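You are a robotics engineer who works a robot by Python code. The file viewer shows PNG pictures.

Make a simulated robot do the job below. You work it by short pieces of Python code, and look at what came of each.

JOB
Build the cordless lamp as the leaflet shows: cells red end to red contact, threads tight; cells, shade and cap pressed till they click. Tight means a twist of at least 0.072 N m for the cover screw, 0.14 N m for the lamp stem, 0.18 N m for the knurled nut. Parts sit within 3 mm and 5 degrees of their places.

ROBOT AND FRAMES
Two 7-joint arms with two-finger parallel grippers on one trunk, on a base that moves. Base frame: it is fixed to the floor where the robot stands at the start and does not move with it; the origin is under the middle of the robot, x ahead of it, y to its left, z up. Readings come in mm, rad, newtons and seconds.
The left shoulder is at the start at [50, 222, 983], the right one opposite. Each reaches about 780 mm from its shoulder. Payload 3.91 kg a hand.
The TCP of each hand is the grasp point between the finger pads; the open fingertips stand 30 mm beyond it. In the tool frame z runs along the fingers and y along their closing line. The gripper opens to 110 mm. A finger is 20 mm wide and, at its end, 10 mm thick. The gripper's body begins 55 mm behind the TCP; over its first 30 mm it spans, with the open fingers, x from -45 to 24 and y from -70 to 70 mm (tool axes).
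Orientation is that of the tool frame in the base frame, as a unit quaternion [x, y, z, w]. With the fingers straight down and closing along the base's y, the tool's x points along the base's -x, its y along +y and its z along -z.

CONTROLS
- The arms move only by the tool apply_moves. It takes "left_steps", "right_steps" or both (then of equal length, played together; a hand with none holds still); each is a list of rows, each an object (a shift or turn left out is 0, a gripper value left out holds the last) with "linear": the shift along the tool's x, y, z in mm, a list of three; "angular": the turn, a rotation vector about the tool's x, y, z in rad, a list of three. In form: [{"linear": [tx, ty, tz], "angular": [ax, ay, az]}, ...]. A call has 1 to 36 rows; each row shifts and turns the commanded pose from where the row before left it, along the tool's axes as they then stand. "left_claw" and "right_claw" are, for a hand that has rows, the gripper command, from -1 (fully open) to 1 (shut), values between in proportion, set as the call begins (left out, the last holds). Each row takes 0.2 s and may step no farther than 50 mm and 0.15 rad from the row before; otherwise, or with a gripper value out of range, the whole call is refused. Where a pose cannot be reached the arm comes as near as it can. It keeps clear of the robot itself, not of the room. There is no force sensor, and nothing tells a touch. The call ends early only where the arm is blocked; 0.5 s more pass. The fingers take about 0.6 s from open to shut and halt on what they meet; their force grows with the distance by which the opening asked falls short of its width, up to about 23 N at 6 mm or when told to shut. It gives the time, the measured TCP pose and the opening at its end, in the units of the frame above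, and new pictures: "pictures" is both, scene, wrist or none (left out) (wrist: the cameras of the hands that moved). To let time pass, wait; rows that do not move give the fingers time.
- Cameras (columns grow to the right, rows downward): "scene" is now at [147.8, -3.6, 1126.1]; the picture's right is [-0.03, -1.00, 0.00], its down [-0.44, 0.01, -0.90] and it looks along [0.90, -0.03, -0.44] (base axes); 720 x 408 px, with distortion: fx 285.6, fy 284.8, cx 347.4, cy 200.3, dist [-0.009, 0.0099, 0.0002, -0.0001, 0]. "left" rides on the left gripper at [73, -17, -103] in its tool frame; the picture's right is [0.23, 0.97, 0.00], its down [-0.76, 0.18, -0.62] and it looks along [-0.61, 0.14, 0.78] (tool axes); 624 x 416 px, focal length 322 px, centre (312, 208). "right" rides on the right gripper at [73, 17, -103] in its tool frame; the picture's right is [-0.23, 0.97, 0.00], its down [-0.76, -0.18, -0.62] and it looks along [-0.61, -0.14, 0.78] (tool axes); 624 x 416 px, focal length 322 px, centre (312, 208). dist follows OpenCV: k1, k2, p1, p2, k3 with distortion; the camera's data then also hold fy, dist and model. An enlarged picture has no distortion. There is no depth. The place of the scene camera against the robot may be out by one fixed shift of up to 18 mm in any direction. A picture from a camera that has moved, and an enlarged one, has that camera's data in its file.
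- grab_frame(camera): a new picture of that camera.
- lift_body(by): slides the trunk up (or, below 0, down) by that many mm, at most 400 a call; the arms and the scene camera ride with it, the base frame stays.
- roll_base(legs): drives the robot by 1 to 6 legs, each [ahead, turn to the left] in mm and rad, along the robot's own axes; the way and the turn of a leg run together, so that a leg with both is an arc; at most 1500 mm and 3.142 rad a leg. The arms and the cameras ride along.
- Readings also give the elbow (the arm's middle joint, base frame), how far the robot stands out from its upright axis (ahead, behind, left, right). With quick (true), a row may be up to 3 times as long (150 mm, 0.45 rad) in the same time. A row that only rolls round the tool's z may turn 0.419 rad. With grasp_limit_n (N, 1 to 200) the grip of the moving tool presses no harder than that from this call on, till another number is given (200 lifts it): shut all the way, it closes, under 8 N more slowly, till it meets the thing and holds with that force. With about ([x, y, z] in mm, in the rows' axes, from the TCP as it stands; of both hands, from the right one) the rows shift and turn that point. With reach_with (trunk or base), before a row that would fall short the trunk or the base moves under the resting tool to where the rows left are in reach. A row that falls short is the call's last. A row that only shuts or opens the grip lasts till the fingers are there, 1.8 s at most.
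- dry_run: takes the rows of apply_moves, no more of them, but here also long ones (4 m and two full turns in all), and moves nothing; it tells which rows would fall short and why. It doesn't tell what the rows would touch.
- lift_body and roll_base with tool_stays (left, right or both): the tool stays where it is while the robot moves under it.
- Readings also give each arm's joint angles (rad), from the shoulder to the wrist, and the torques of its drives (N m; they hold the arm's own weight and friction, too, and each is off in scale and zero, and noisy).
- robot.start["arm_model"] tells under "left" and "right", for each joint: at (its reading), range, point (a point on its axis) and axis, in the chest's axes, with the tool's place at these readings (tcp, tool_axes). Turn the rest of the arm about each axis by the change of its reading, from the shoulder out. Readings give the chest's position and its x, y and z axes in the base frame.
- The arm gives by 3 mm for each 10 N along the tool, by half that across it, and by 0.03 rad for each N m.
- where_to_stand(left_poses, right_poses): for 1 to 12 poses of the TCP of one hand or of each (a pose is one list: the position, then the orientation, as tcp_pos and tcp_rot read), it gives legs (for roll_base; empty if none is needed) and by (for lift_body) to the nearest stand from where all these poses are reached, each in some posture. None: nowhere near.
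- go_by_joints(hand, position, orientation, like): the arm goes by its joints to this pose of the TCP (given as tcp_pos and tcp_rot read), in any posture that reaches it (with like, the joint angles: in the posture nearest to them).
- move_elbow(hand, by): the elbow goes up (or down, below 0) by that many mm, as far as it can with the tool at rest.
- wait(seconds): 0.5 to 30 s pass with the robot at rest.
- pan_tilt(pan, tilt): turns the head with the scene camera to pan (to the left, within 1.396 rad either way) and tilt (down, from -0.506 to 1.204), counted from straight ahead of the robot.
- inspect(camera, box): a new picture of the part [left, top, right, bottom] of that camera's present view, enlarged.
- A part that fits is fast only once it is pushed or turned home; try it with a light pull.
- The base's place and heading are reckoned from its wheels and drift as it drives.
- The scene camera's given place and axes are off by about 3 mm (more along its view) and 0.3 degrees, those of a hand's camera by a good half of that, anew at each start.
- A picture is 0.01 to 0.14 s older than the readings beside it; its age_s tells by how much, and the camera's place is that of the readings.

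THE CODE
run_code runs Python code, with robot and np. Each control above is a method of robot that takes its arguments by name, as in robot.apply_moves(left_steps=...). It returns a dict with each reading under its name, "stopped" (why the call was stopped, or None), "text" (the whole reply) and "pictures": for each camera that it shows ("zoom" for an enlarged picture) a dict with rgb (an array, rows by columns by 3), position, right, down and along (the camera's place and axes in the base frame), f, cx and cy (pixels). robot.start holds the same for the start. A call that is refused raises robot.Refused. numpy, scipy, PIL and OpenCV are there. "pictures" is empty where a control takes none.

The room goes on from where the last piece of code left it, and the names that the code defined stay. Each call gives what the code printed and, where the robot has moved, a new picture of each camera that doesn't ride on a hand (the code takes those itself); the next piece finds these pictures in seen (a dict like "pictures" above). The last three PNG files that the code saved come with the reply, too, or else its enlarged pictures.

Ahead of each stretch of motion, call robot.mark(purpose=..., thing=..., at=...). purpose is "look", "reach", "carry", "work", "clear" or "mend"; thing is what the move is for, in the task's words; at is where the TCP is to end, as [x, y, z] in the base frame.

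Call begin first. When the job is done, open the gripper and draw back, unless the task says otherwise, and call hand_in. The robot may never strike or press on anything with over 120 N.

Request:
begin()

```text
The code runs in /workdir/runs/start0.
clock: 0.0
left_tcp_pos: [383.7, 126.9, 1141.5]
left_tcp_rot: [-0.001, 1.0, 0.0, 0.0]
left_opening: 110.1
left_joint angles: [2.454, 0.433, -1.696, 1.292, -0.834, 2.011, -2.162]
left_joint torques: [8.42, 0.26, 2.88, -1.66, -0.05, -0.07, 0.06]
left_elbow: [229.9, 328.6, 1198.0]
right_tcp_pos: [374.1, -234.3, 1077.3]
right_tcp_rot: [0.0, 1.0, 0.001, 0.0]
right_opening: 110.1
right_joint angles: [-0.304, 2.491, 0.761, 1.634, -0.682, 1.705, -2.51]
right_joint torques: [7.48, 4.48, 4.76, -3.54, -0.06, 0.01, -0.05]
right_elbow: [137.3, -395.4, 1210.6]
trunk travel left (down, up): [-225.0, 257.0]
robot x, y, heading: [-2.7, 1.6, 0.002]
stands out: [431.0, 293.0, 396.0, 467.0]
chest position: [-0.1, -0.6, 982.2]
chest axes: [[1.0, 0.0, 0.0], [0.0, 1.0, 0.0], [0.0, 0.0, 1.0]]
head pan, tilt: [-0.033, 0.459]
at 0 s; pictures: scene
```

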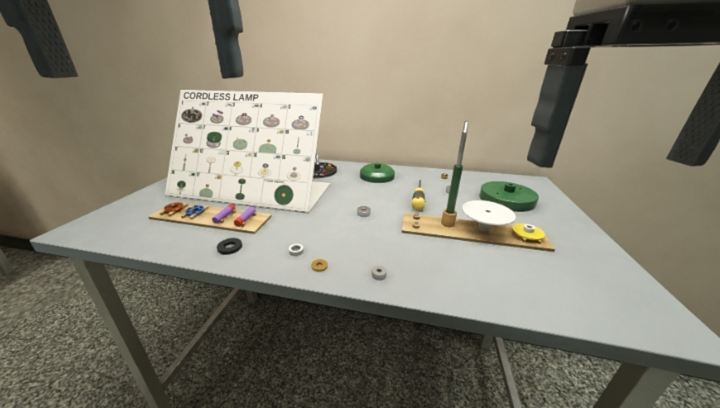

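```python
from PIL import Image
import json
print(robot.start.keys())
print(robot.start['text'] if 'text' in robot.start else '')
print(robot.start['arm_model'])
def save(p,name):
    Image.fromarray(np.asarray(p['rgb']).astype(np.uint8)).save(name)
r=robot.inspect(camera='scene',box=[160,85,330,215])
print(r['text'])
p=r['pictures']['zoom']; print({k:(v if k!='rgb' else v.shape) for k,v in p.items()})
save(p,'z0.png')
```

```text
dict_keys(['stopped', 'text', 'clock', 'left_tcp_pos', 'left_tcp_rot', 'left_opening', 'left_joint angles', 'left_joint torques', 'left_elbow', 'right_tcp_pos', 'right_tcp_rot', 'right_opening', 'right_joint angles', 'right_joint torques', 'right_elbow', 'trunk travel left (down, up)', 'robot x, y, heading', 'stands out', 'chest position', 'chest axes', 'head pan, tilt', 'pictures', 'arm_model'])
clock: 0.0
left_tcp_pos: [383.7, 126.9, 1141.5]
left_tcp_rot: [-0.001, 1.0, 0.0, 0.0]
left_opening: 110.1
left_joint angles: [2.454, 0.433, -1.696, 1.292, -0.834, 2.011, -2.162]
left_joint torques: [8.42, 0.26, 2.88, -1.66, -0.05, -0.07, 0.06]
left_elbow: [229.9, 328.6, 1198.0]
right_tcp_pos: [374.1, -234.3, 1077.3]
right_tcp_rot: [0.0, 1.0, 0.001, 0.0]
right_opening: 110.1
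right_joint angles: [-0.304, 2.491, 0.761, 1.634, -0.682, 1.705, -2.51]
right_joint torques: [7.48, 4.48, 4.76, -3.54, -0.06, 0.01, -0.05]
right_elbow: [137.3, -395.4, 1210.6]
trunk travel left (down, up): [-225.0, 257.0]
robot x, y, heading: [-2.7, 1.6, 0.002]
stands out: [431.0, 293.0, 396.0, 467.0]
chest position: [-0.1, -0.6, 982.2]
chest axes: [[1.0, 0.0, 0.0], [0.0, 1.0, 0.0], [0.0, 0.0, 1.0]]
head pan, tilt: [-0.033, 0.459]
{'left': {'at': [2.45358, 0.43249, -1.69611, 1.29172, -0.83444, 2.00992, -2.16246], 'range': [[-1.15192, 2.96706], [-0.40143, 2.56563], [-2.56563, 2.56563], [0.03491, 2.51327], [-2.86234, 2.86234], [-2.00713, 2.00713], [-3.00197, 3.00197]], 'point': [[50.0, 157.8, 0.0], [50.0, 222.2, 0.0], [101.5, 259.7, 62.6], [228.8, 329.0, 213.6], [284.5, 272.8, 265.0], [383.5, 125.8, 348.3], [383.5, 125.8, 293.3]], 'axis': [[0.0, -1.0, 0.0], [-0.7726, 0.0, 0.635], [-0.5765, -0.4192, -0.7014], [0.7332, 0.1136, -0.6705], [-0.5055, 0.7505, -0.4257], [0.8294, 0.5587, 0.0], [-0.0003, 0.0005, 1.0]], 'slides': [False, False, False, False, False, False, False], 'tcp': [383.5, 125.8, 158.3], 'tool_axes': [[-1.0, -0.0011, -0.0003], [-0.0011, 1.0, -0.0005], [0.0003, -0.0005, -1.0]]}, 'right': {'at': [-0.30386, 2.48989, 0.76114, 1.63328, -0.68295, 1.70588, -2.50996], 'range': [[-1.15192, 2.96706], [-0.40143, 2.56563], [-2.56563, 2.56563], [0.03491, 2.51327], [-2.86234, 2.86234], [-2.00713, 2.00713], [-3.00197, 3.00197]], 'point': [[50.0, -157.8, 0.0], [50.0, -222.2, 0.0], [71.2, -276.4, 67.7], [137.1, -391.8, 229.4], [216.6, -349.3, 257.2], [373.2, -234.7, 283.6], [373.2, -234.7, 228.6]], 'axis': [[0.0, -1.0, 0.0], [-0.9542, 0.0, 0.2993], [0.2379, -0.6066, 0.7586], [-0.5267, 0.5756, 0.6255], [0.7996, 0.5852, 0.1348], [-0.5906, 0.807, 0.0003], [-0.0001, 0.0002, -1.0]],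 'slides': [False, False, False, False, False, False, False], 'tcp': [373.2, -234.6, 93.6], 'tool_axes': [[-1.0, -0.0001, 0.0001], [-0.0001, 1.0, 0.0002], [-0.0001, 0.0002, -1.0]]}}
3.15 times; it has an f, cx and cy of its own
{'position': array([ 147.8,   -3.6, 1126.1]), 'right': array([-0.0339, -0.9994,  0.    ]), 'down': array([-0.443 ,  0.015 , -0.8964]), 'along': array([ 0.8959, -0.0304, -0.4433]), 'f': 899.5, 'cx': 683.0, 'cy': 364.8, 'age_s': 0.03, 'rgb': (411, 720, 3)}
at 0 s; pictures: z0.png
```

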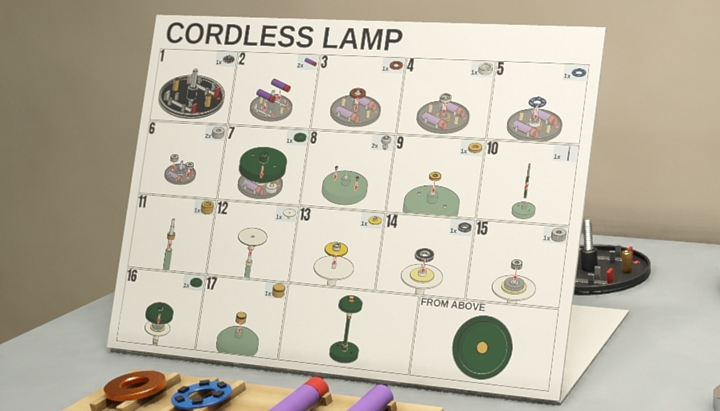

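```python
def zoom(box,name=None,cam='scene',up=1):
    r=robot.inspect(camera=cam,box=[float(b) for b in box]); p=r['pictures']['zoom']
    if name:
        im=Image.fromarray(np.asarray(p['rgb']).astype(np.uint8))
        if up!=1: im=im.resize((int(im.width*up),int(im.height*up)),Image.LANCZOS)
        im.save(name)
    return p
p=zoom([178,98,250,138],'z0.png',up=2); print(p['f'],p['rgb'].shape)
p=zoom([245,98,322,140],'z1.png',up=2)
p=zoom([172,124,250,166],'z2.png',up=2)
```

```text
2846.6 (411, 720, 3)
at 0 s; pictures: z0.png, z1.png, z2.png
```

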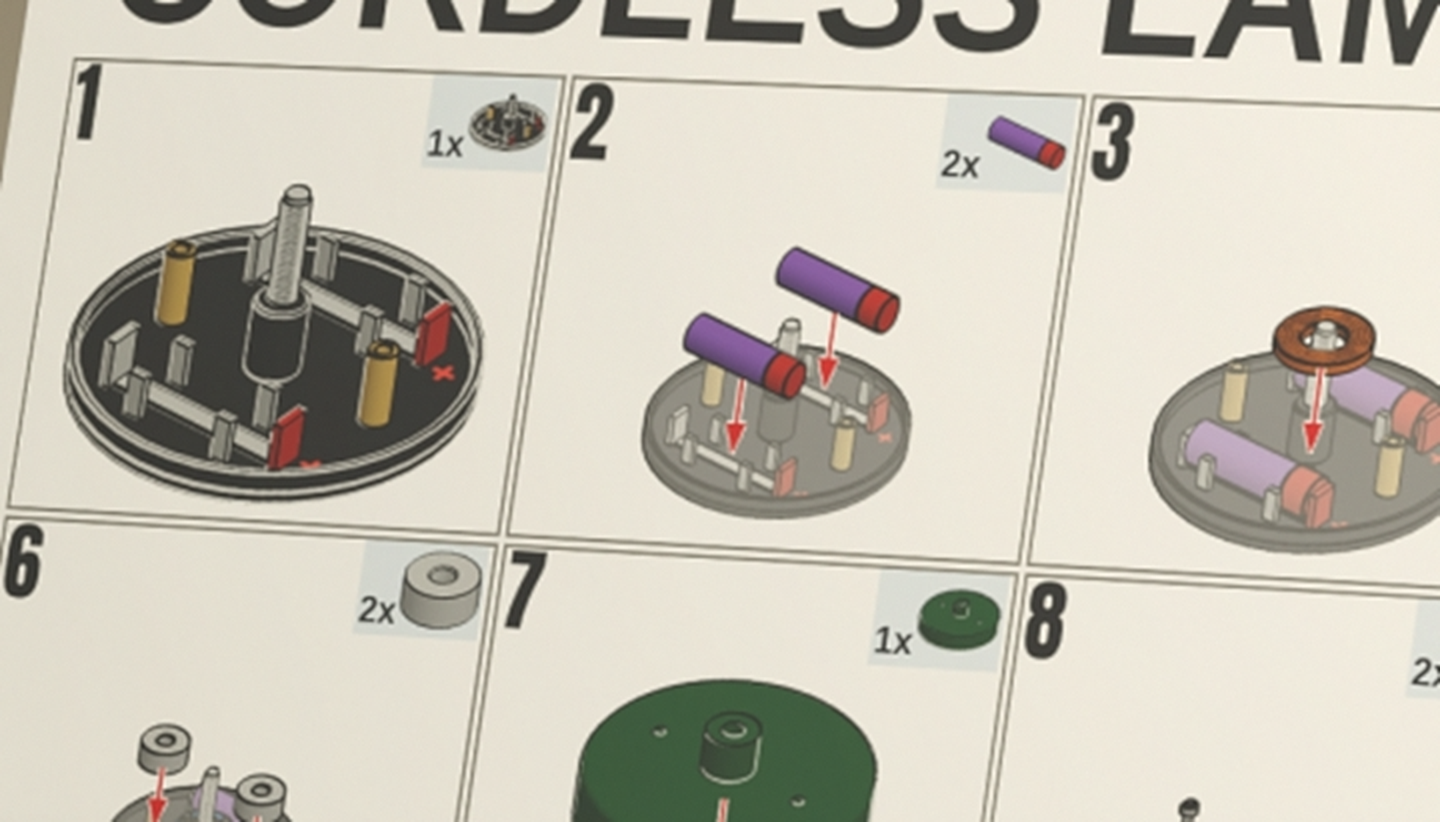

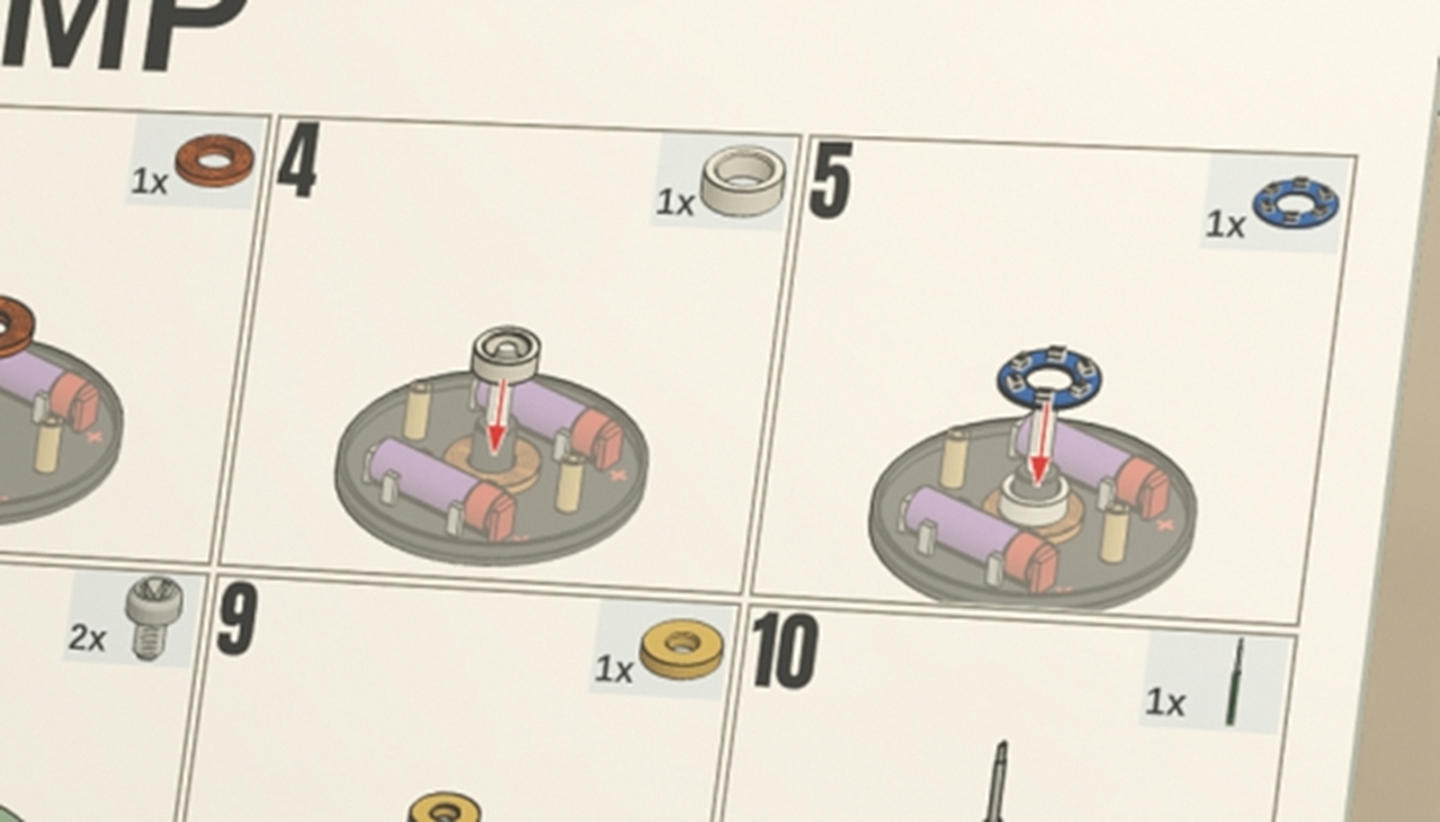

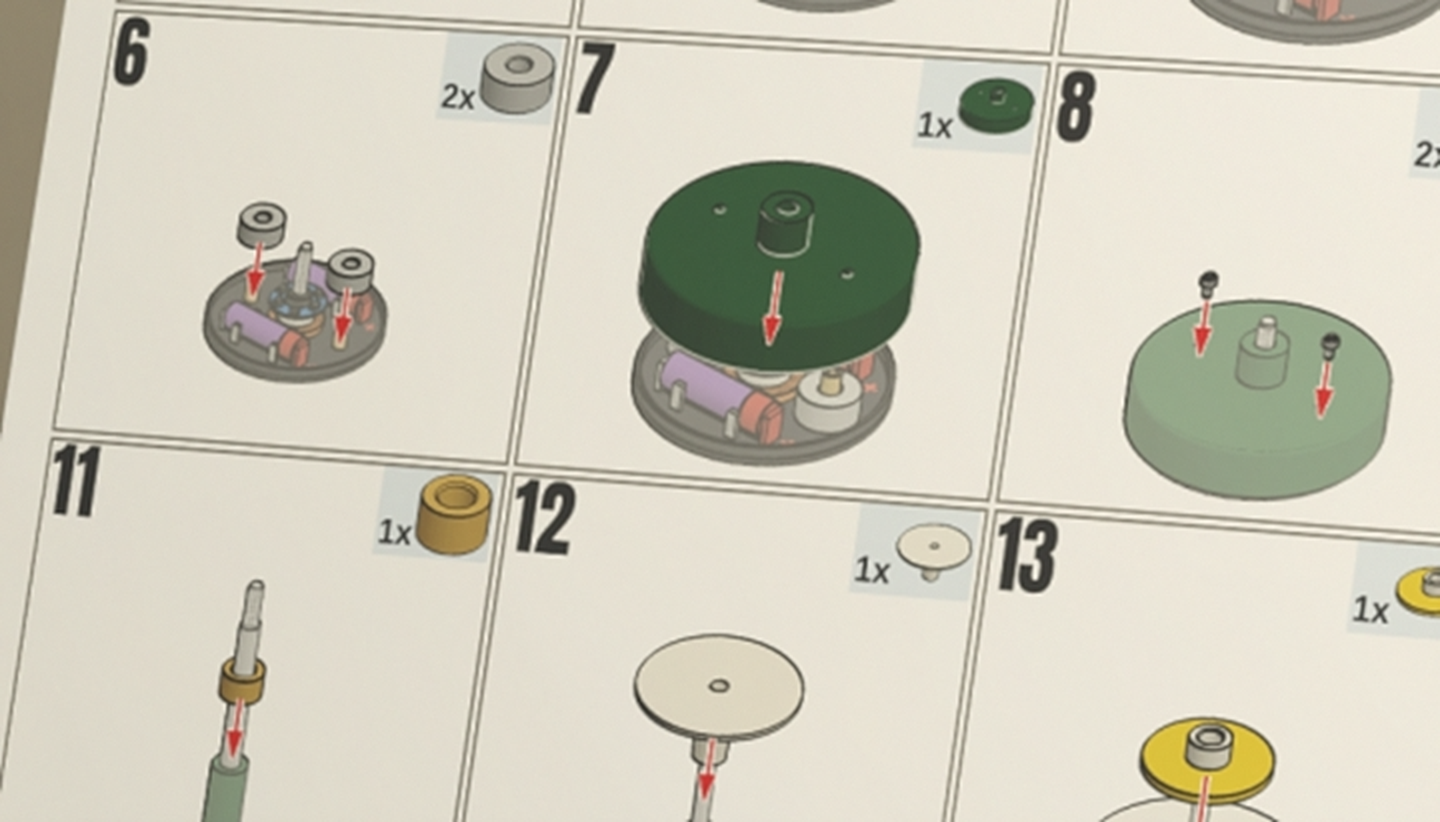

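```python
p=zoom([240,126,318,168],'z0.png',up=2)
p=zoom([165,150,250,200],'z1.png',up=2)
p=zoom([225,152,315,210],'z2.png',up=2)
```

```text
at 0 s; pictures: z0.png, z1.png, z2.png
```

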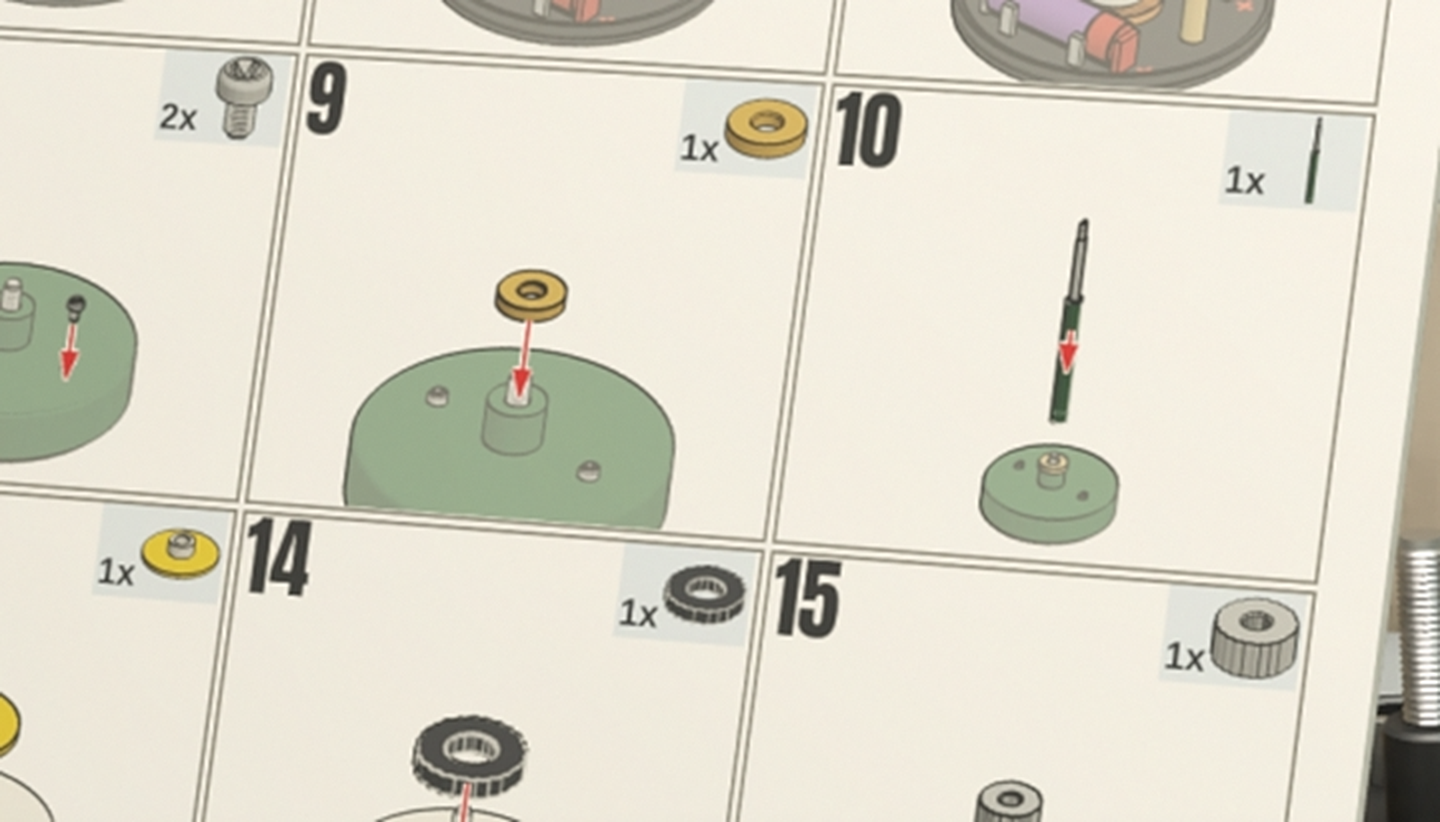

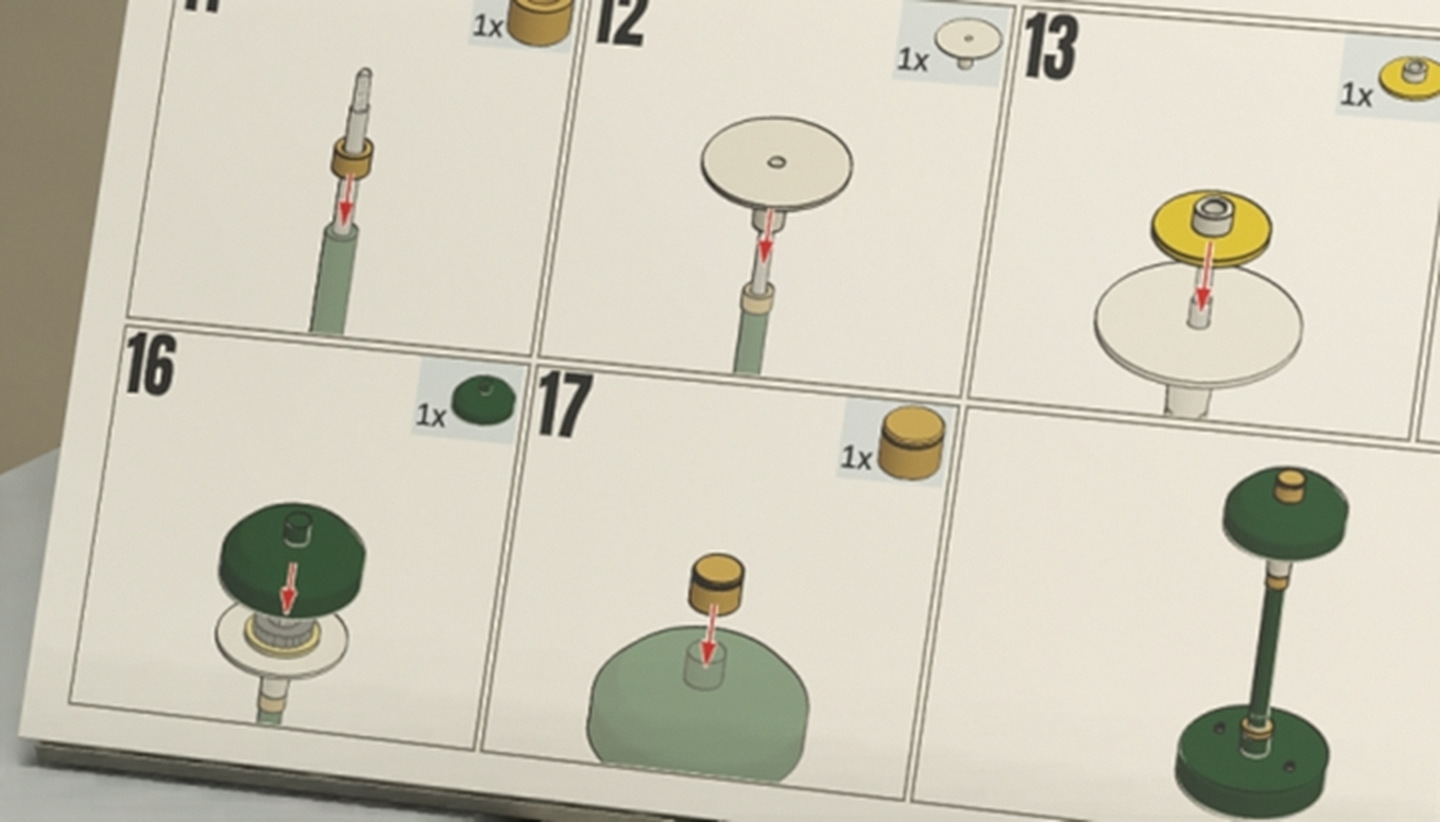

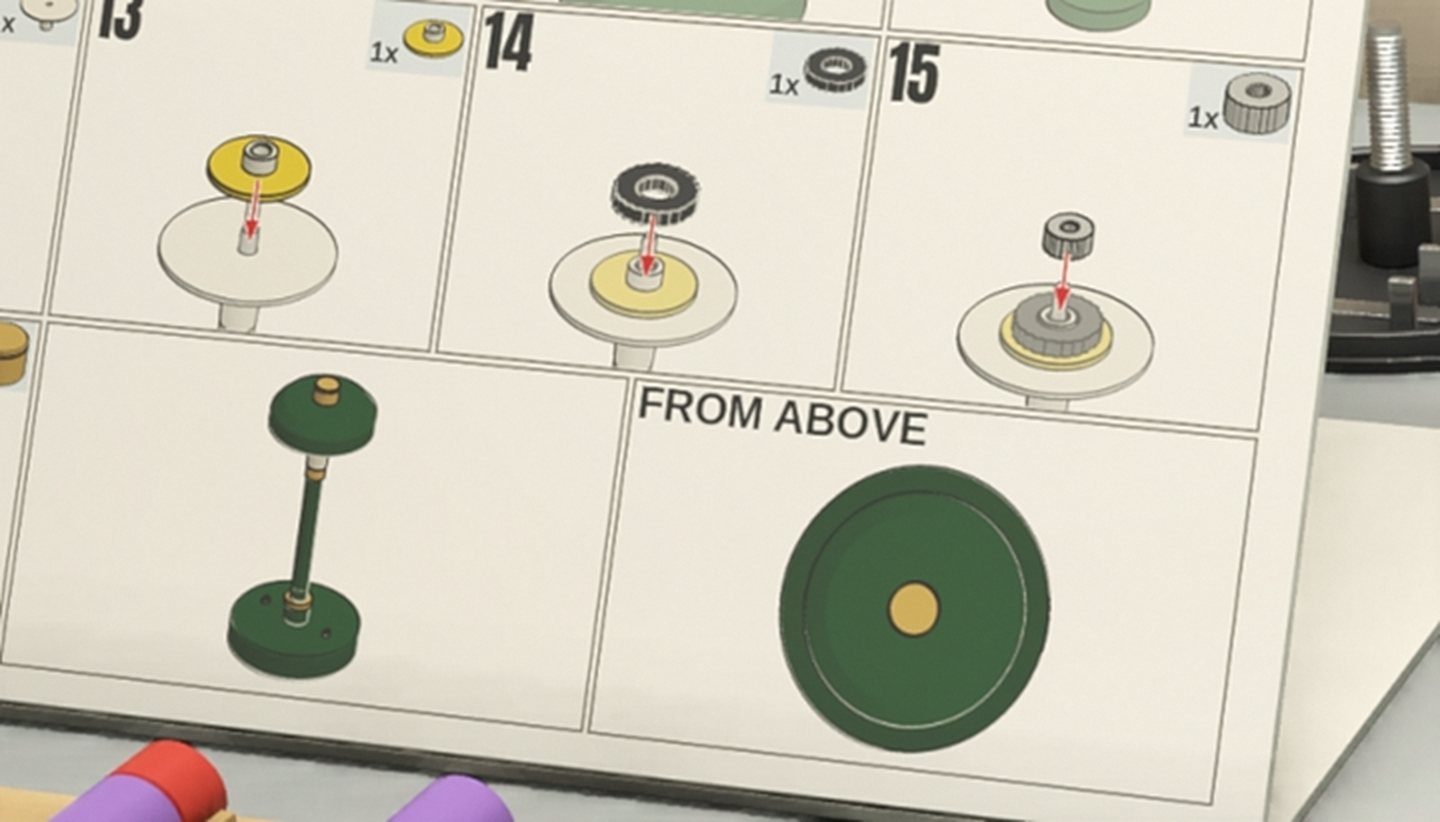

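```python
p=zoom([140,180,290,265],'z0.png',up=2)
p=zoom([300,145,460,230],'z1.png',up=2)
p=zoom([390,115,570,260],'z2.png',up=2)
```

```text
at 0 s; pictures: z0.png, z1.png, z2.png
```

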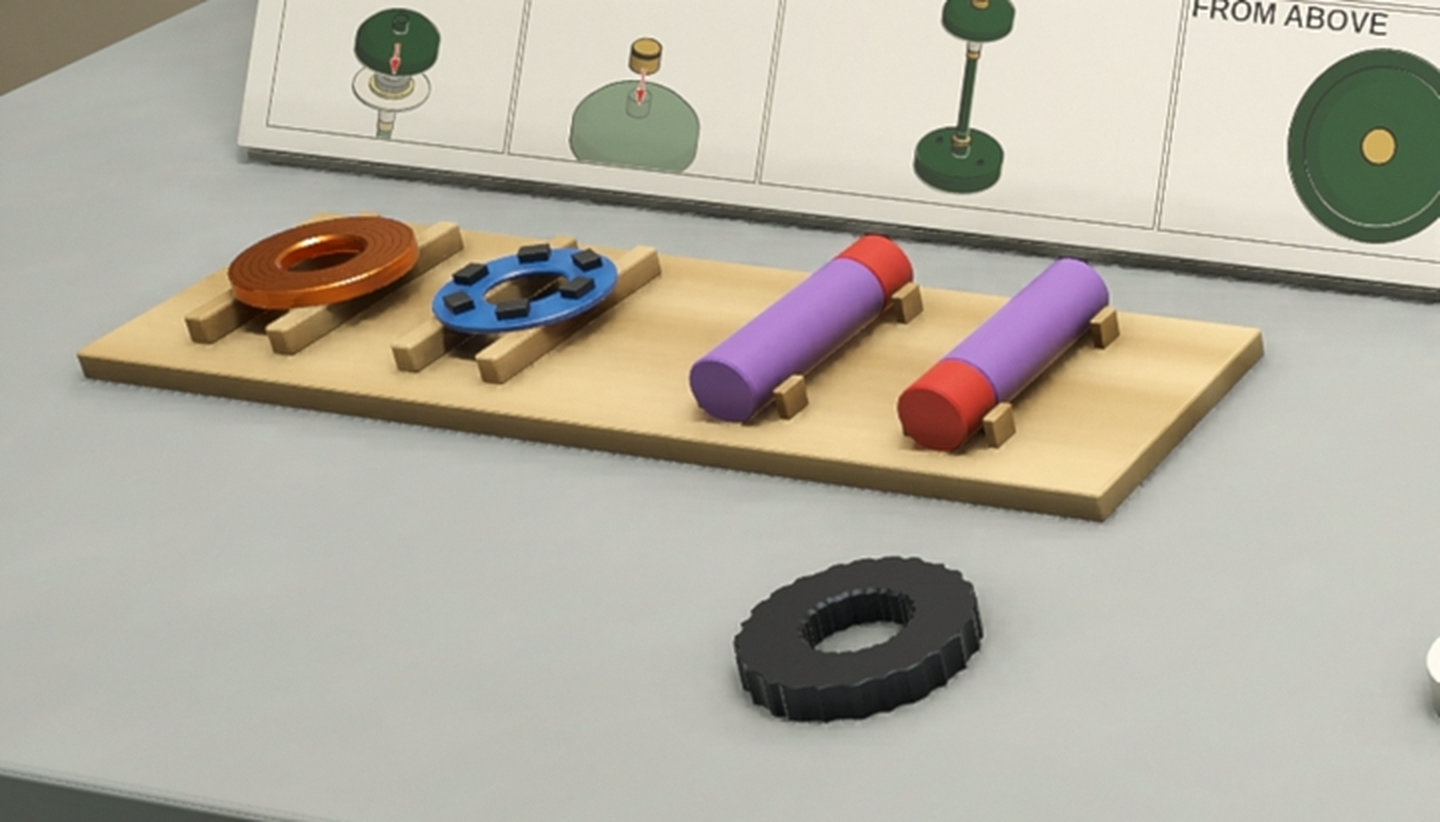

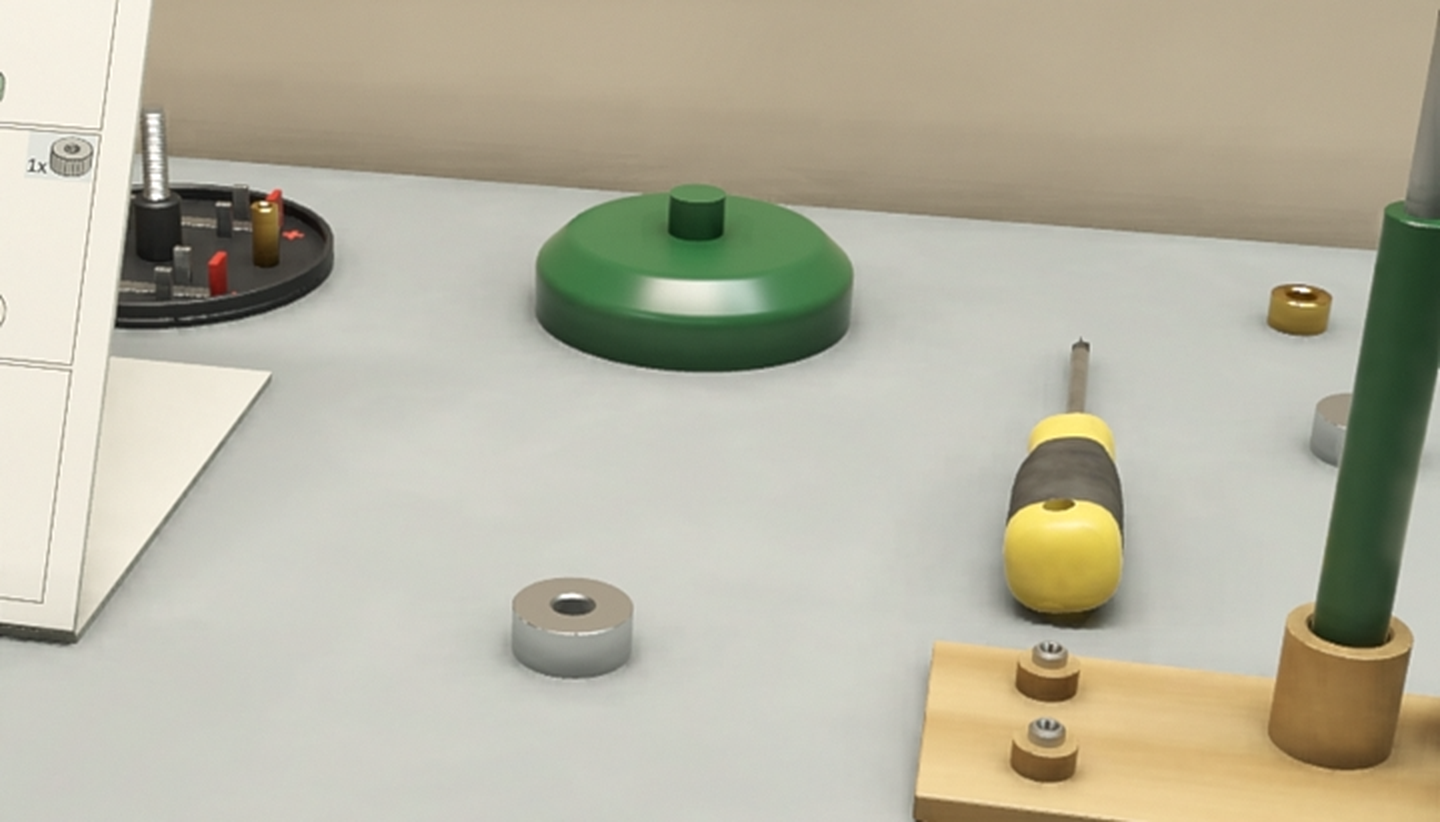

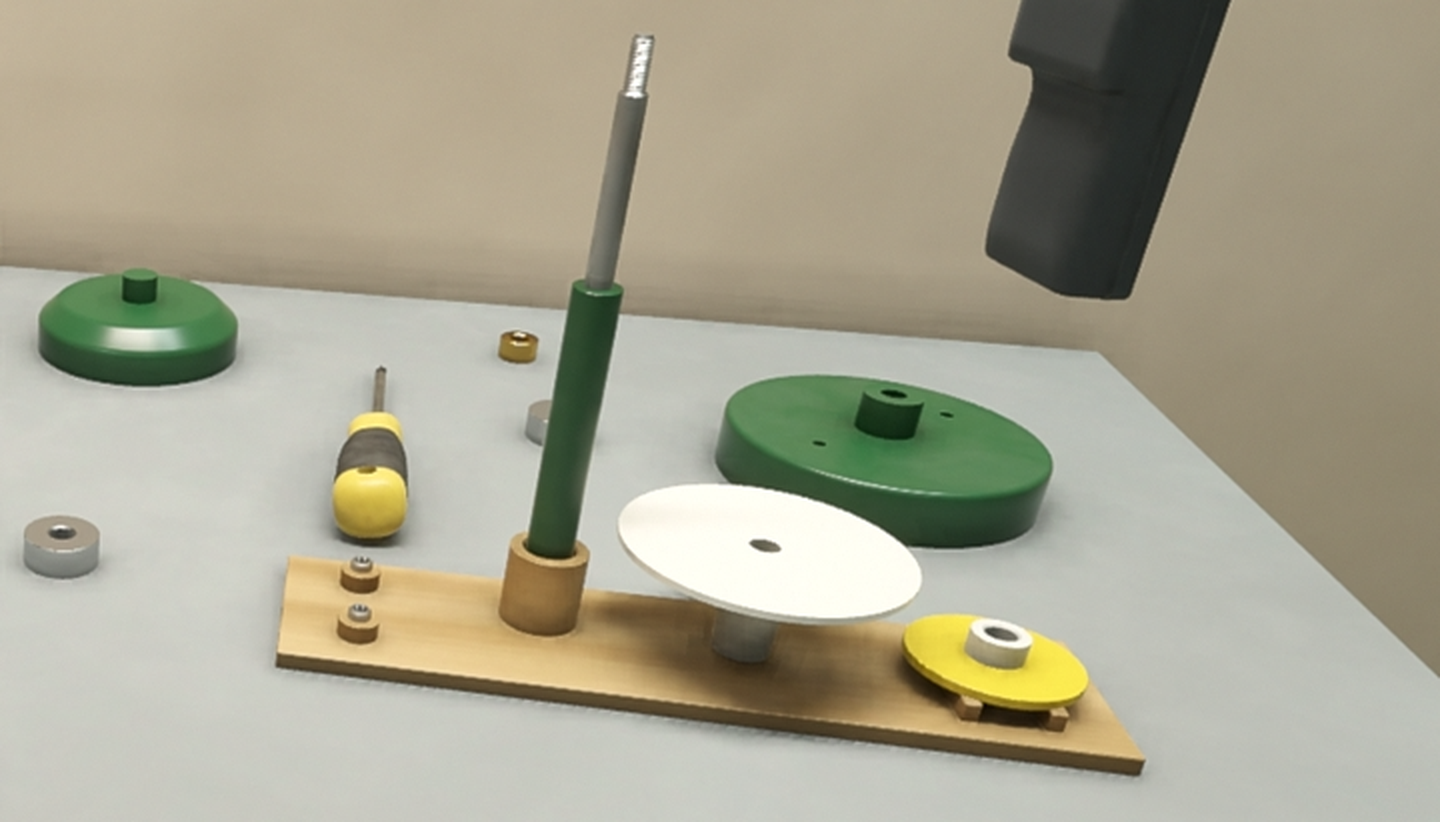

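```python
def grab(cam,name=None,up=1):
    r=robot.grab_frame(camera=cam); p=r['pictures'][cam]
    if name:
        im=Image.fromarray(np.asarray(p['rgb']).astype(np.uint8))
        if up!=1: im=im.resize((int(im.width*up),int(im.height*up)),Image.LANCZOS)
        im.save(name)
    return p
L0=grab('left','z0.png',2); R0=grab('right','z1.png',2)
for p in (L0,R0): print({k:(v if k!='rgb' else v.shape) for k,v in p.items()})
p=zoom([275,225,400,295],'z2.png',up=2)
```

```text
{'position': array([ 311.2,  108.6, 1243.3]), 'right': array([-2.271e-01,  9.739e-01, -4.000e-04]), 'down': array([0.762 , 0.1779, 0.6227]), 'along': array([ 0.6065,  0.1411, -0.7824]), 'f': 322.0, 'cx': 312.0, 'cy': 208.0, 'age_s': 0.03, 'rgb': (416, 624, 3)}
{'position': array([ 300.8, -218.9, 1178. ]), 'right': array([ 0.2282,  0.9737, -0.001 ]), 'down': array([ 0.7603, -0.1776,  0.6248]), 'along': array([ 0.6081, -0.1433, -0.7808]), 'f': 322.0, 'cx': 312.0, 'cy': 208.0, 'age_s': 0.044, 'rgb': (416, 624, 3)}
at 0 s; pictures: z0.png, z1.png, z2.png
```

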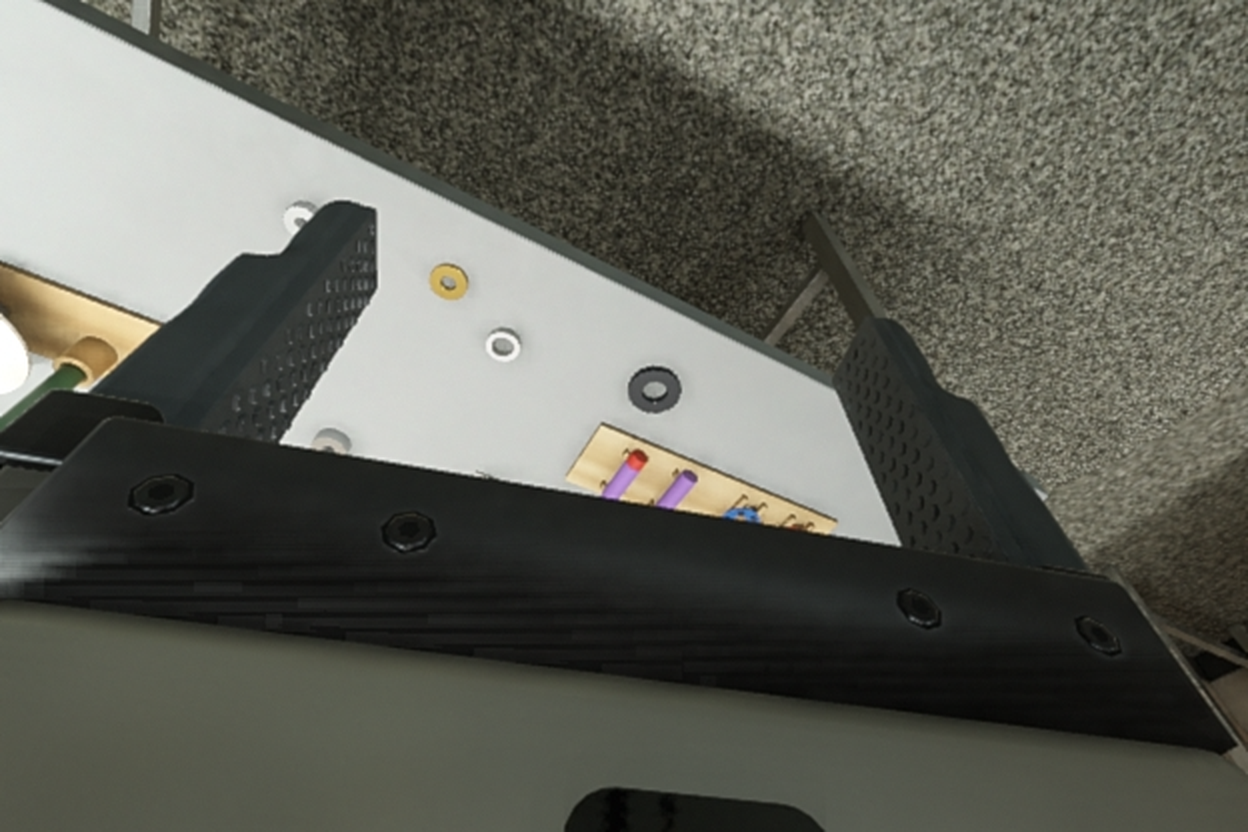

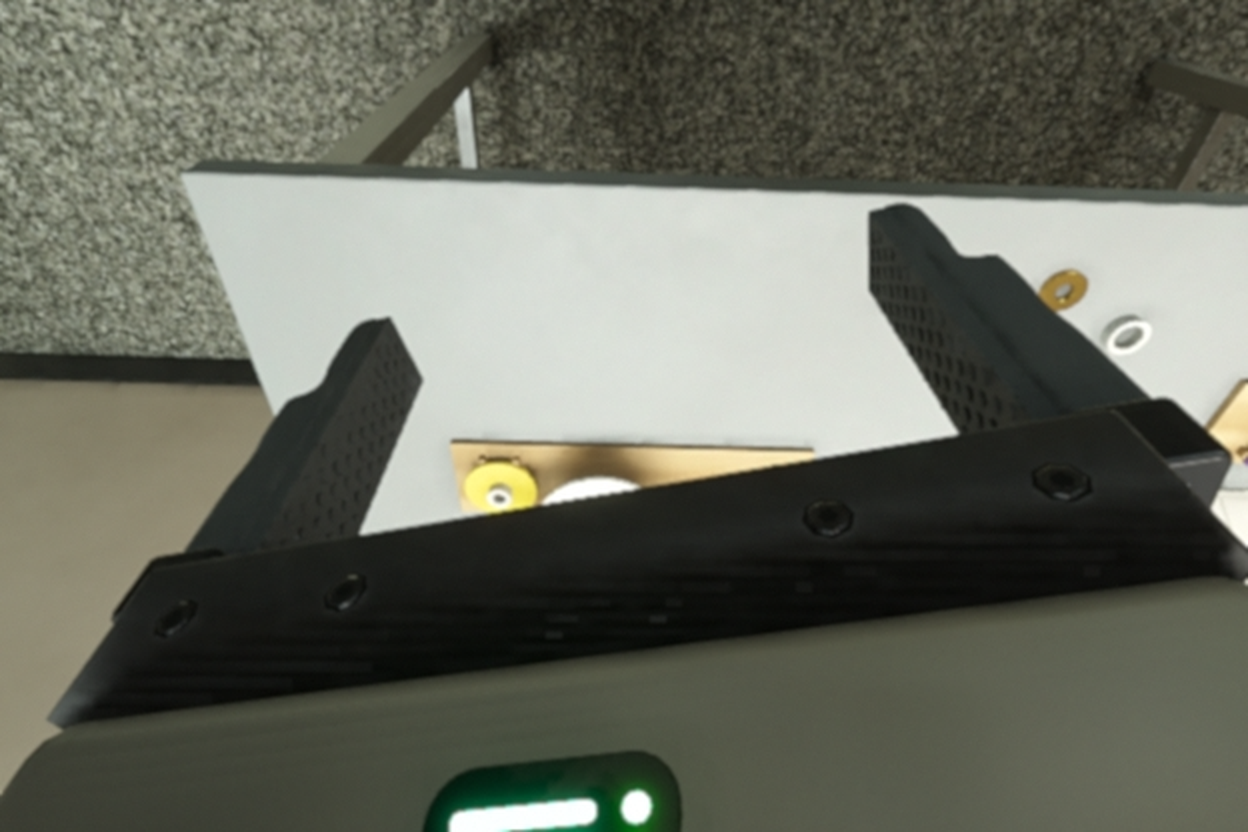

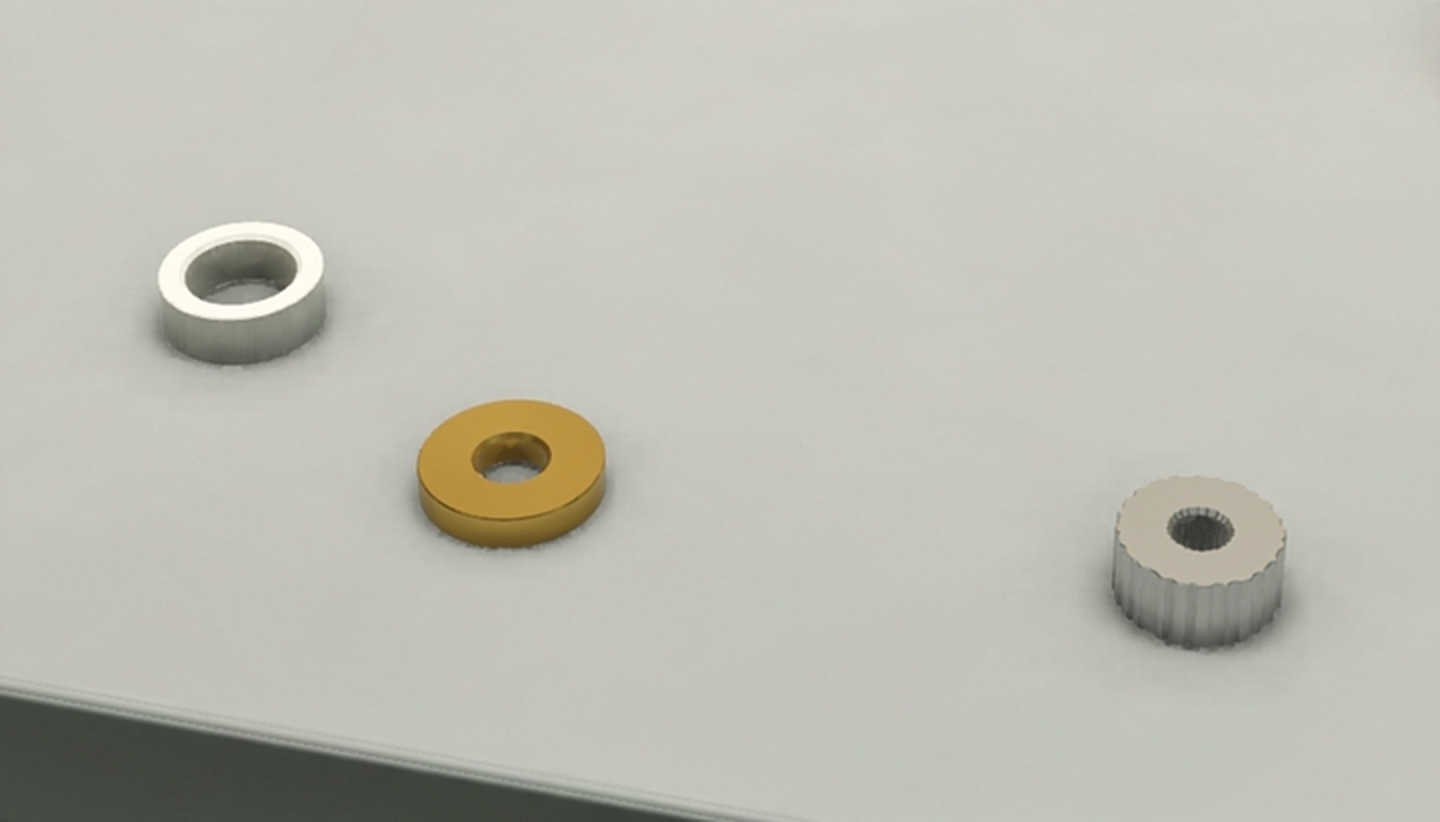

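```python
import cv2
from scipy.spatial.transform import Rotation as Rot
from scipy.optimize import least_squares
np.set_printoptions(precision=2,suppress=True,linewidth=150)
def ray(p,u,v):
    if 'dist' in p and p['dist'] is not None:
        K=np.array([[p['f'],0,p['cx']],[0,p.get('fy',p['f']),p['cy']],[0,0,1.]])
        x,y=cv2.undistortPoints(np.array([[[u,v]]],float),K,np.array(p['dist'],float))[0,0]
    else:
        x=(u-p['cx'])/p['f']; y=(v-p['cy'])/p['f']
    d=np.array(p['along'])+x*np.array(p['right'])+y*np.array(p['down'])
    return np.array(p['position'],float),d/np.linalg.norm(d)
def onz(p,u,v,z):
    o,d=ray(p,u,v); return o+d*(z-o[2])/d[2]
def tri(obs):
    A=np.zeros((3,3));b=np.zeros(3);rs=[]
    for p,u,v in obs:
        o,d=ray(p,u,v);M=np.eye(3)-np.outer(d,d);A+=M;b+=M@o;rs.append((o,M))
    X=np.linalg.solve(A,b)
    return X,[round(float(np.linalg.norm(M@(X-o))),2) for o,M in rs]
def proj(p,X):
    X=np.atleast_2d(np.array(X,float))-p['position']
    z=X@p['along'];x=X@p['right']/z;y=X@p['down']/z
    if 'dist' in p and p['dist'] is not None:
        k1,k2,p1,p2,k3=p['dist'];r2=x*x+y*y;f=1+k1*r2+k2*r2**2+k3*r2**3
        x,y=x*f+2*p1*x*y+p2*(r2+2*x*x),y*f+p1*(r2+2*y*y)+2*p2*x*y
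        return np.squeeze(np.stack([p['cx']+p['f']*x,p['cy']+p.get('fy',p['f'])*y],1))
    return np.squeeze(np.stack([p['cx']+p['f']*x,p['cy']+p['f']*y],1))
Z=p
print('washer',tri([(Z,511/2,457/2),(L0,448/2,282/2),(R0,1064/2,290/2)]), tri([(L0,448/2,282/2),(R0,1064/2,290/2)]))
print('white',tri([(Z,241/2,269/2),(L0,503/2,346/2),(R0,1127/2,337/2)]), tri([(L0,503/2,346/2),(R0,1127/2,337/2)]))
S0=grab('scene'); print({k:(v if k!='rgb' else v.shape) for k,v in S0.items()})
```

```text
washer (array([570.84,  28.84, 782.49]), [5.88, 2.81, 3.51]) (array([570.99,  26.13, 780.06]), [0.61, 0.61])
white (array([618.39,  77.77, 785.8 ]), [6.24, 2.95, 3.81]) (array([619.09,  75.27, 782.61]), [0.8, 0.8])
{'position': array([ 147.8,   -3.6, 1126.1]), 'right': array([-0.03, -1.  ,  0.  ]), 'down': array([-0.44,  0.01, -0.9 ]), 'along': array([ 0.9 , -0.03, -0.44]), 'f': 285.6, 'cx': 347.4, 'cy': 200.3, 'fy': 284.8, 'dist': array([-0.01,  0.01,  0.  , -0.  ,  0.  ]), 'model': 'radial', 'age_s': 0.03, 'rgb': (408, 720, 3)}
at 0 s; pictures: none, as the robot has not moved
```

```python
pts={'base':(318,172,779),'shade':(377,175,785),'collar':(444,176,783),'w2':(450,189,783),'w1':(363.5,211,783),'cover':(509,192,800),'drv_butt':(418,206,788),'drv_tip':(419.5,181,788),
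'screwA':(416.5,216,792),'screwB':(416,223,792),'stem':(449.5,224,781),'diff':(489,211,815),'led':(529,231,795),'nut':(379,272,785),'washer':(319.5,265,780),'white':(296,248,783),'black':(229.5,245,782),
'cell1':(245,216,790),'cell2':(224,214,790),'blue':(194,211,790),'coil':(173,208,790),'tblFL':(30,240,774),'tblFR':(720,367,774),'tblBR':(555,176,774),'tblBL':(164,180,774),'leafBL':(165,194,776),'leafBR':(307,210,776),'leafBack':(330,183,776)}
for k,(u,v,z) in pts.items(): print(k,onz(S0,u,v,z))
p=zoom([300,150,350,185],'z0.png',up=2)
p=zoom([400,165,470,235],'z1.png',up=2)
p=zoom([0,0,720,408],'z2.png',up=2)
```

```text
base [1072.3    65.98  779.  ]
shade [1021.78 -130.55  785.  ]
collar [1010.68 -349.85  783.  ]
w2 [ 906.36 -332.19  783.  ]
w1 [778.89 -65.59 783.  ]
cover [ 843.4  -470.77  800.  ]
drv_butt [ 791.87 -206.86  788.  ]
drv_tip [ 958.69 -254.53  788.  ]
screwA [ 733.14 -187.7   792.  ]
screwB [ 701.04 -178.44  792.  ]
stem [ 712.06 -261.33  781.  ]
diff [ 710.28 -346.8   815.  ]
led [ 654.5  -411.69  795.  ]
nut [545.73 -73.58 785.  ]
washer [574.95  34.2  780.  ]
white [626.35  84.3  783.  ]
black [642.81 223.2  782.  ]
cell1 [750.53 220.86 790.  ]
cell2 [762.21 274.61 790.  ]
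blue [780.21 354.23 790.  ]
coil [798.18 414.36 790.  ]
tblFL [688.86 664.86 774.  ]
tblFR [ 368.02 -481.72  774.  ]
tblBR [1021.08 -733.4   774.  ]
tblBL [1029.32  564.19  774.  ]
leafBL [914.76 499.78 776.  ]
leafBR [802.15  78.78 776.  ]
leafBack [980.53  23.03 776.  ]
at 0 s; pictures: z0.png, z1.png, z2.png
```

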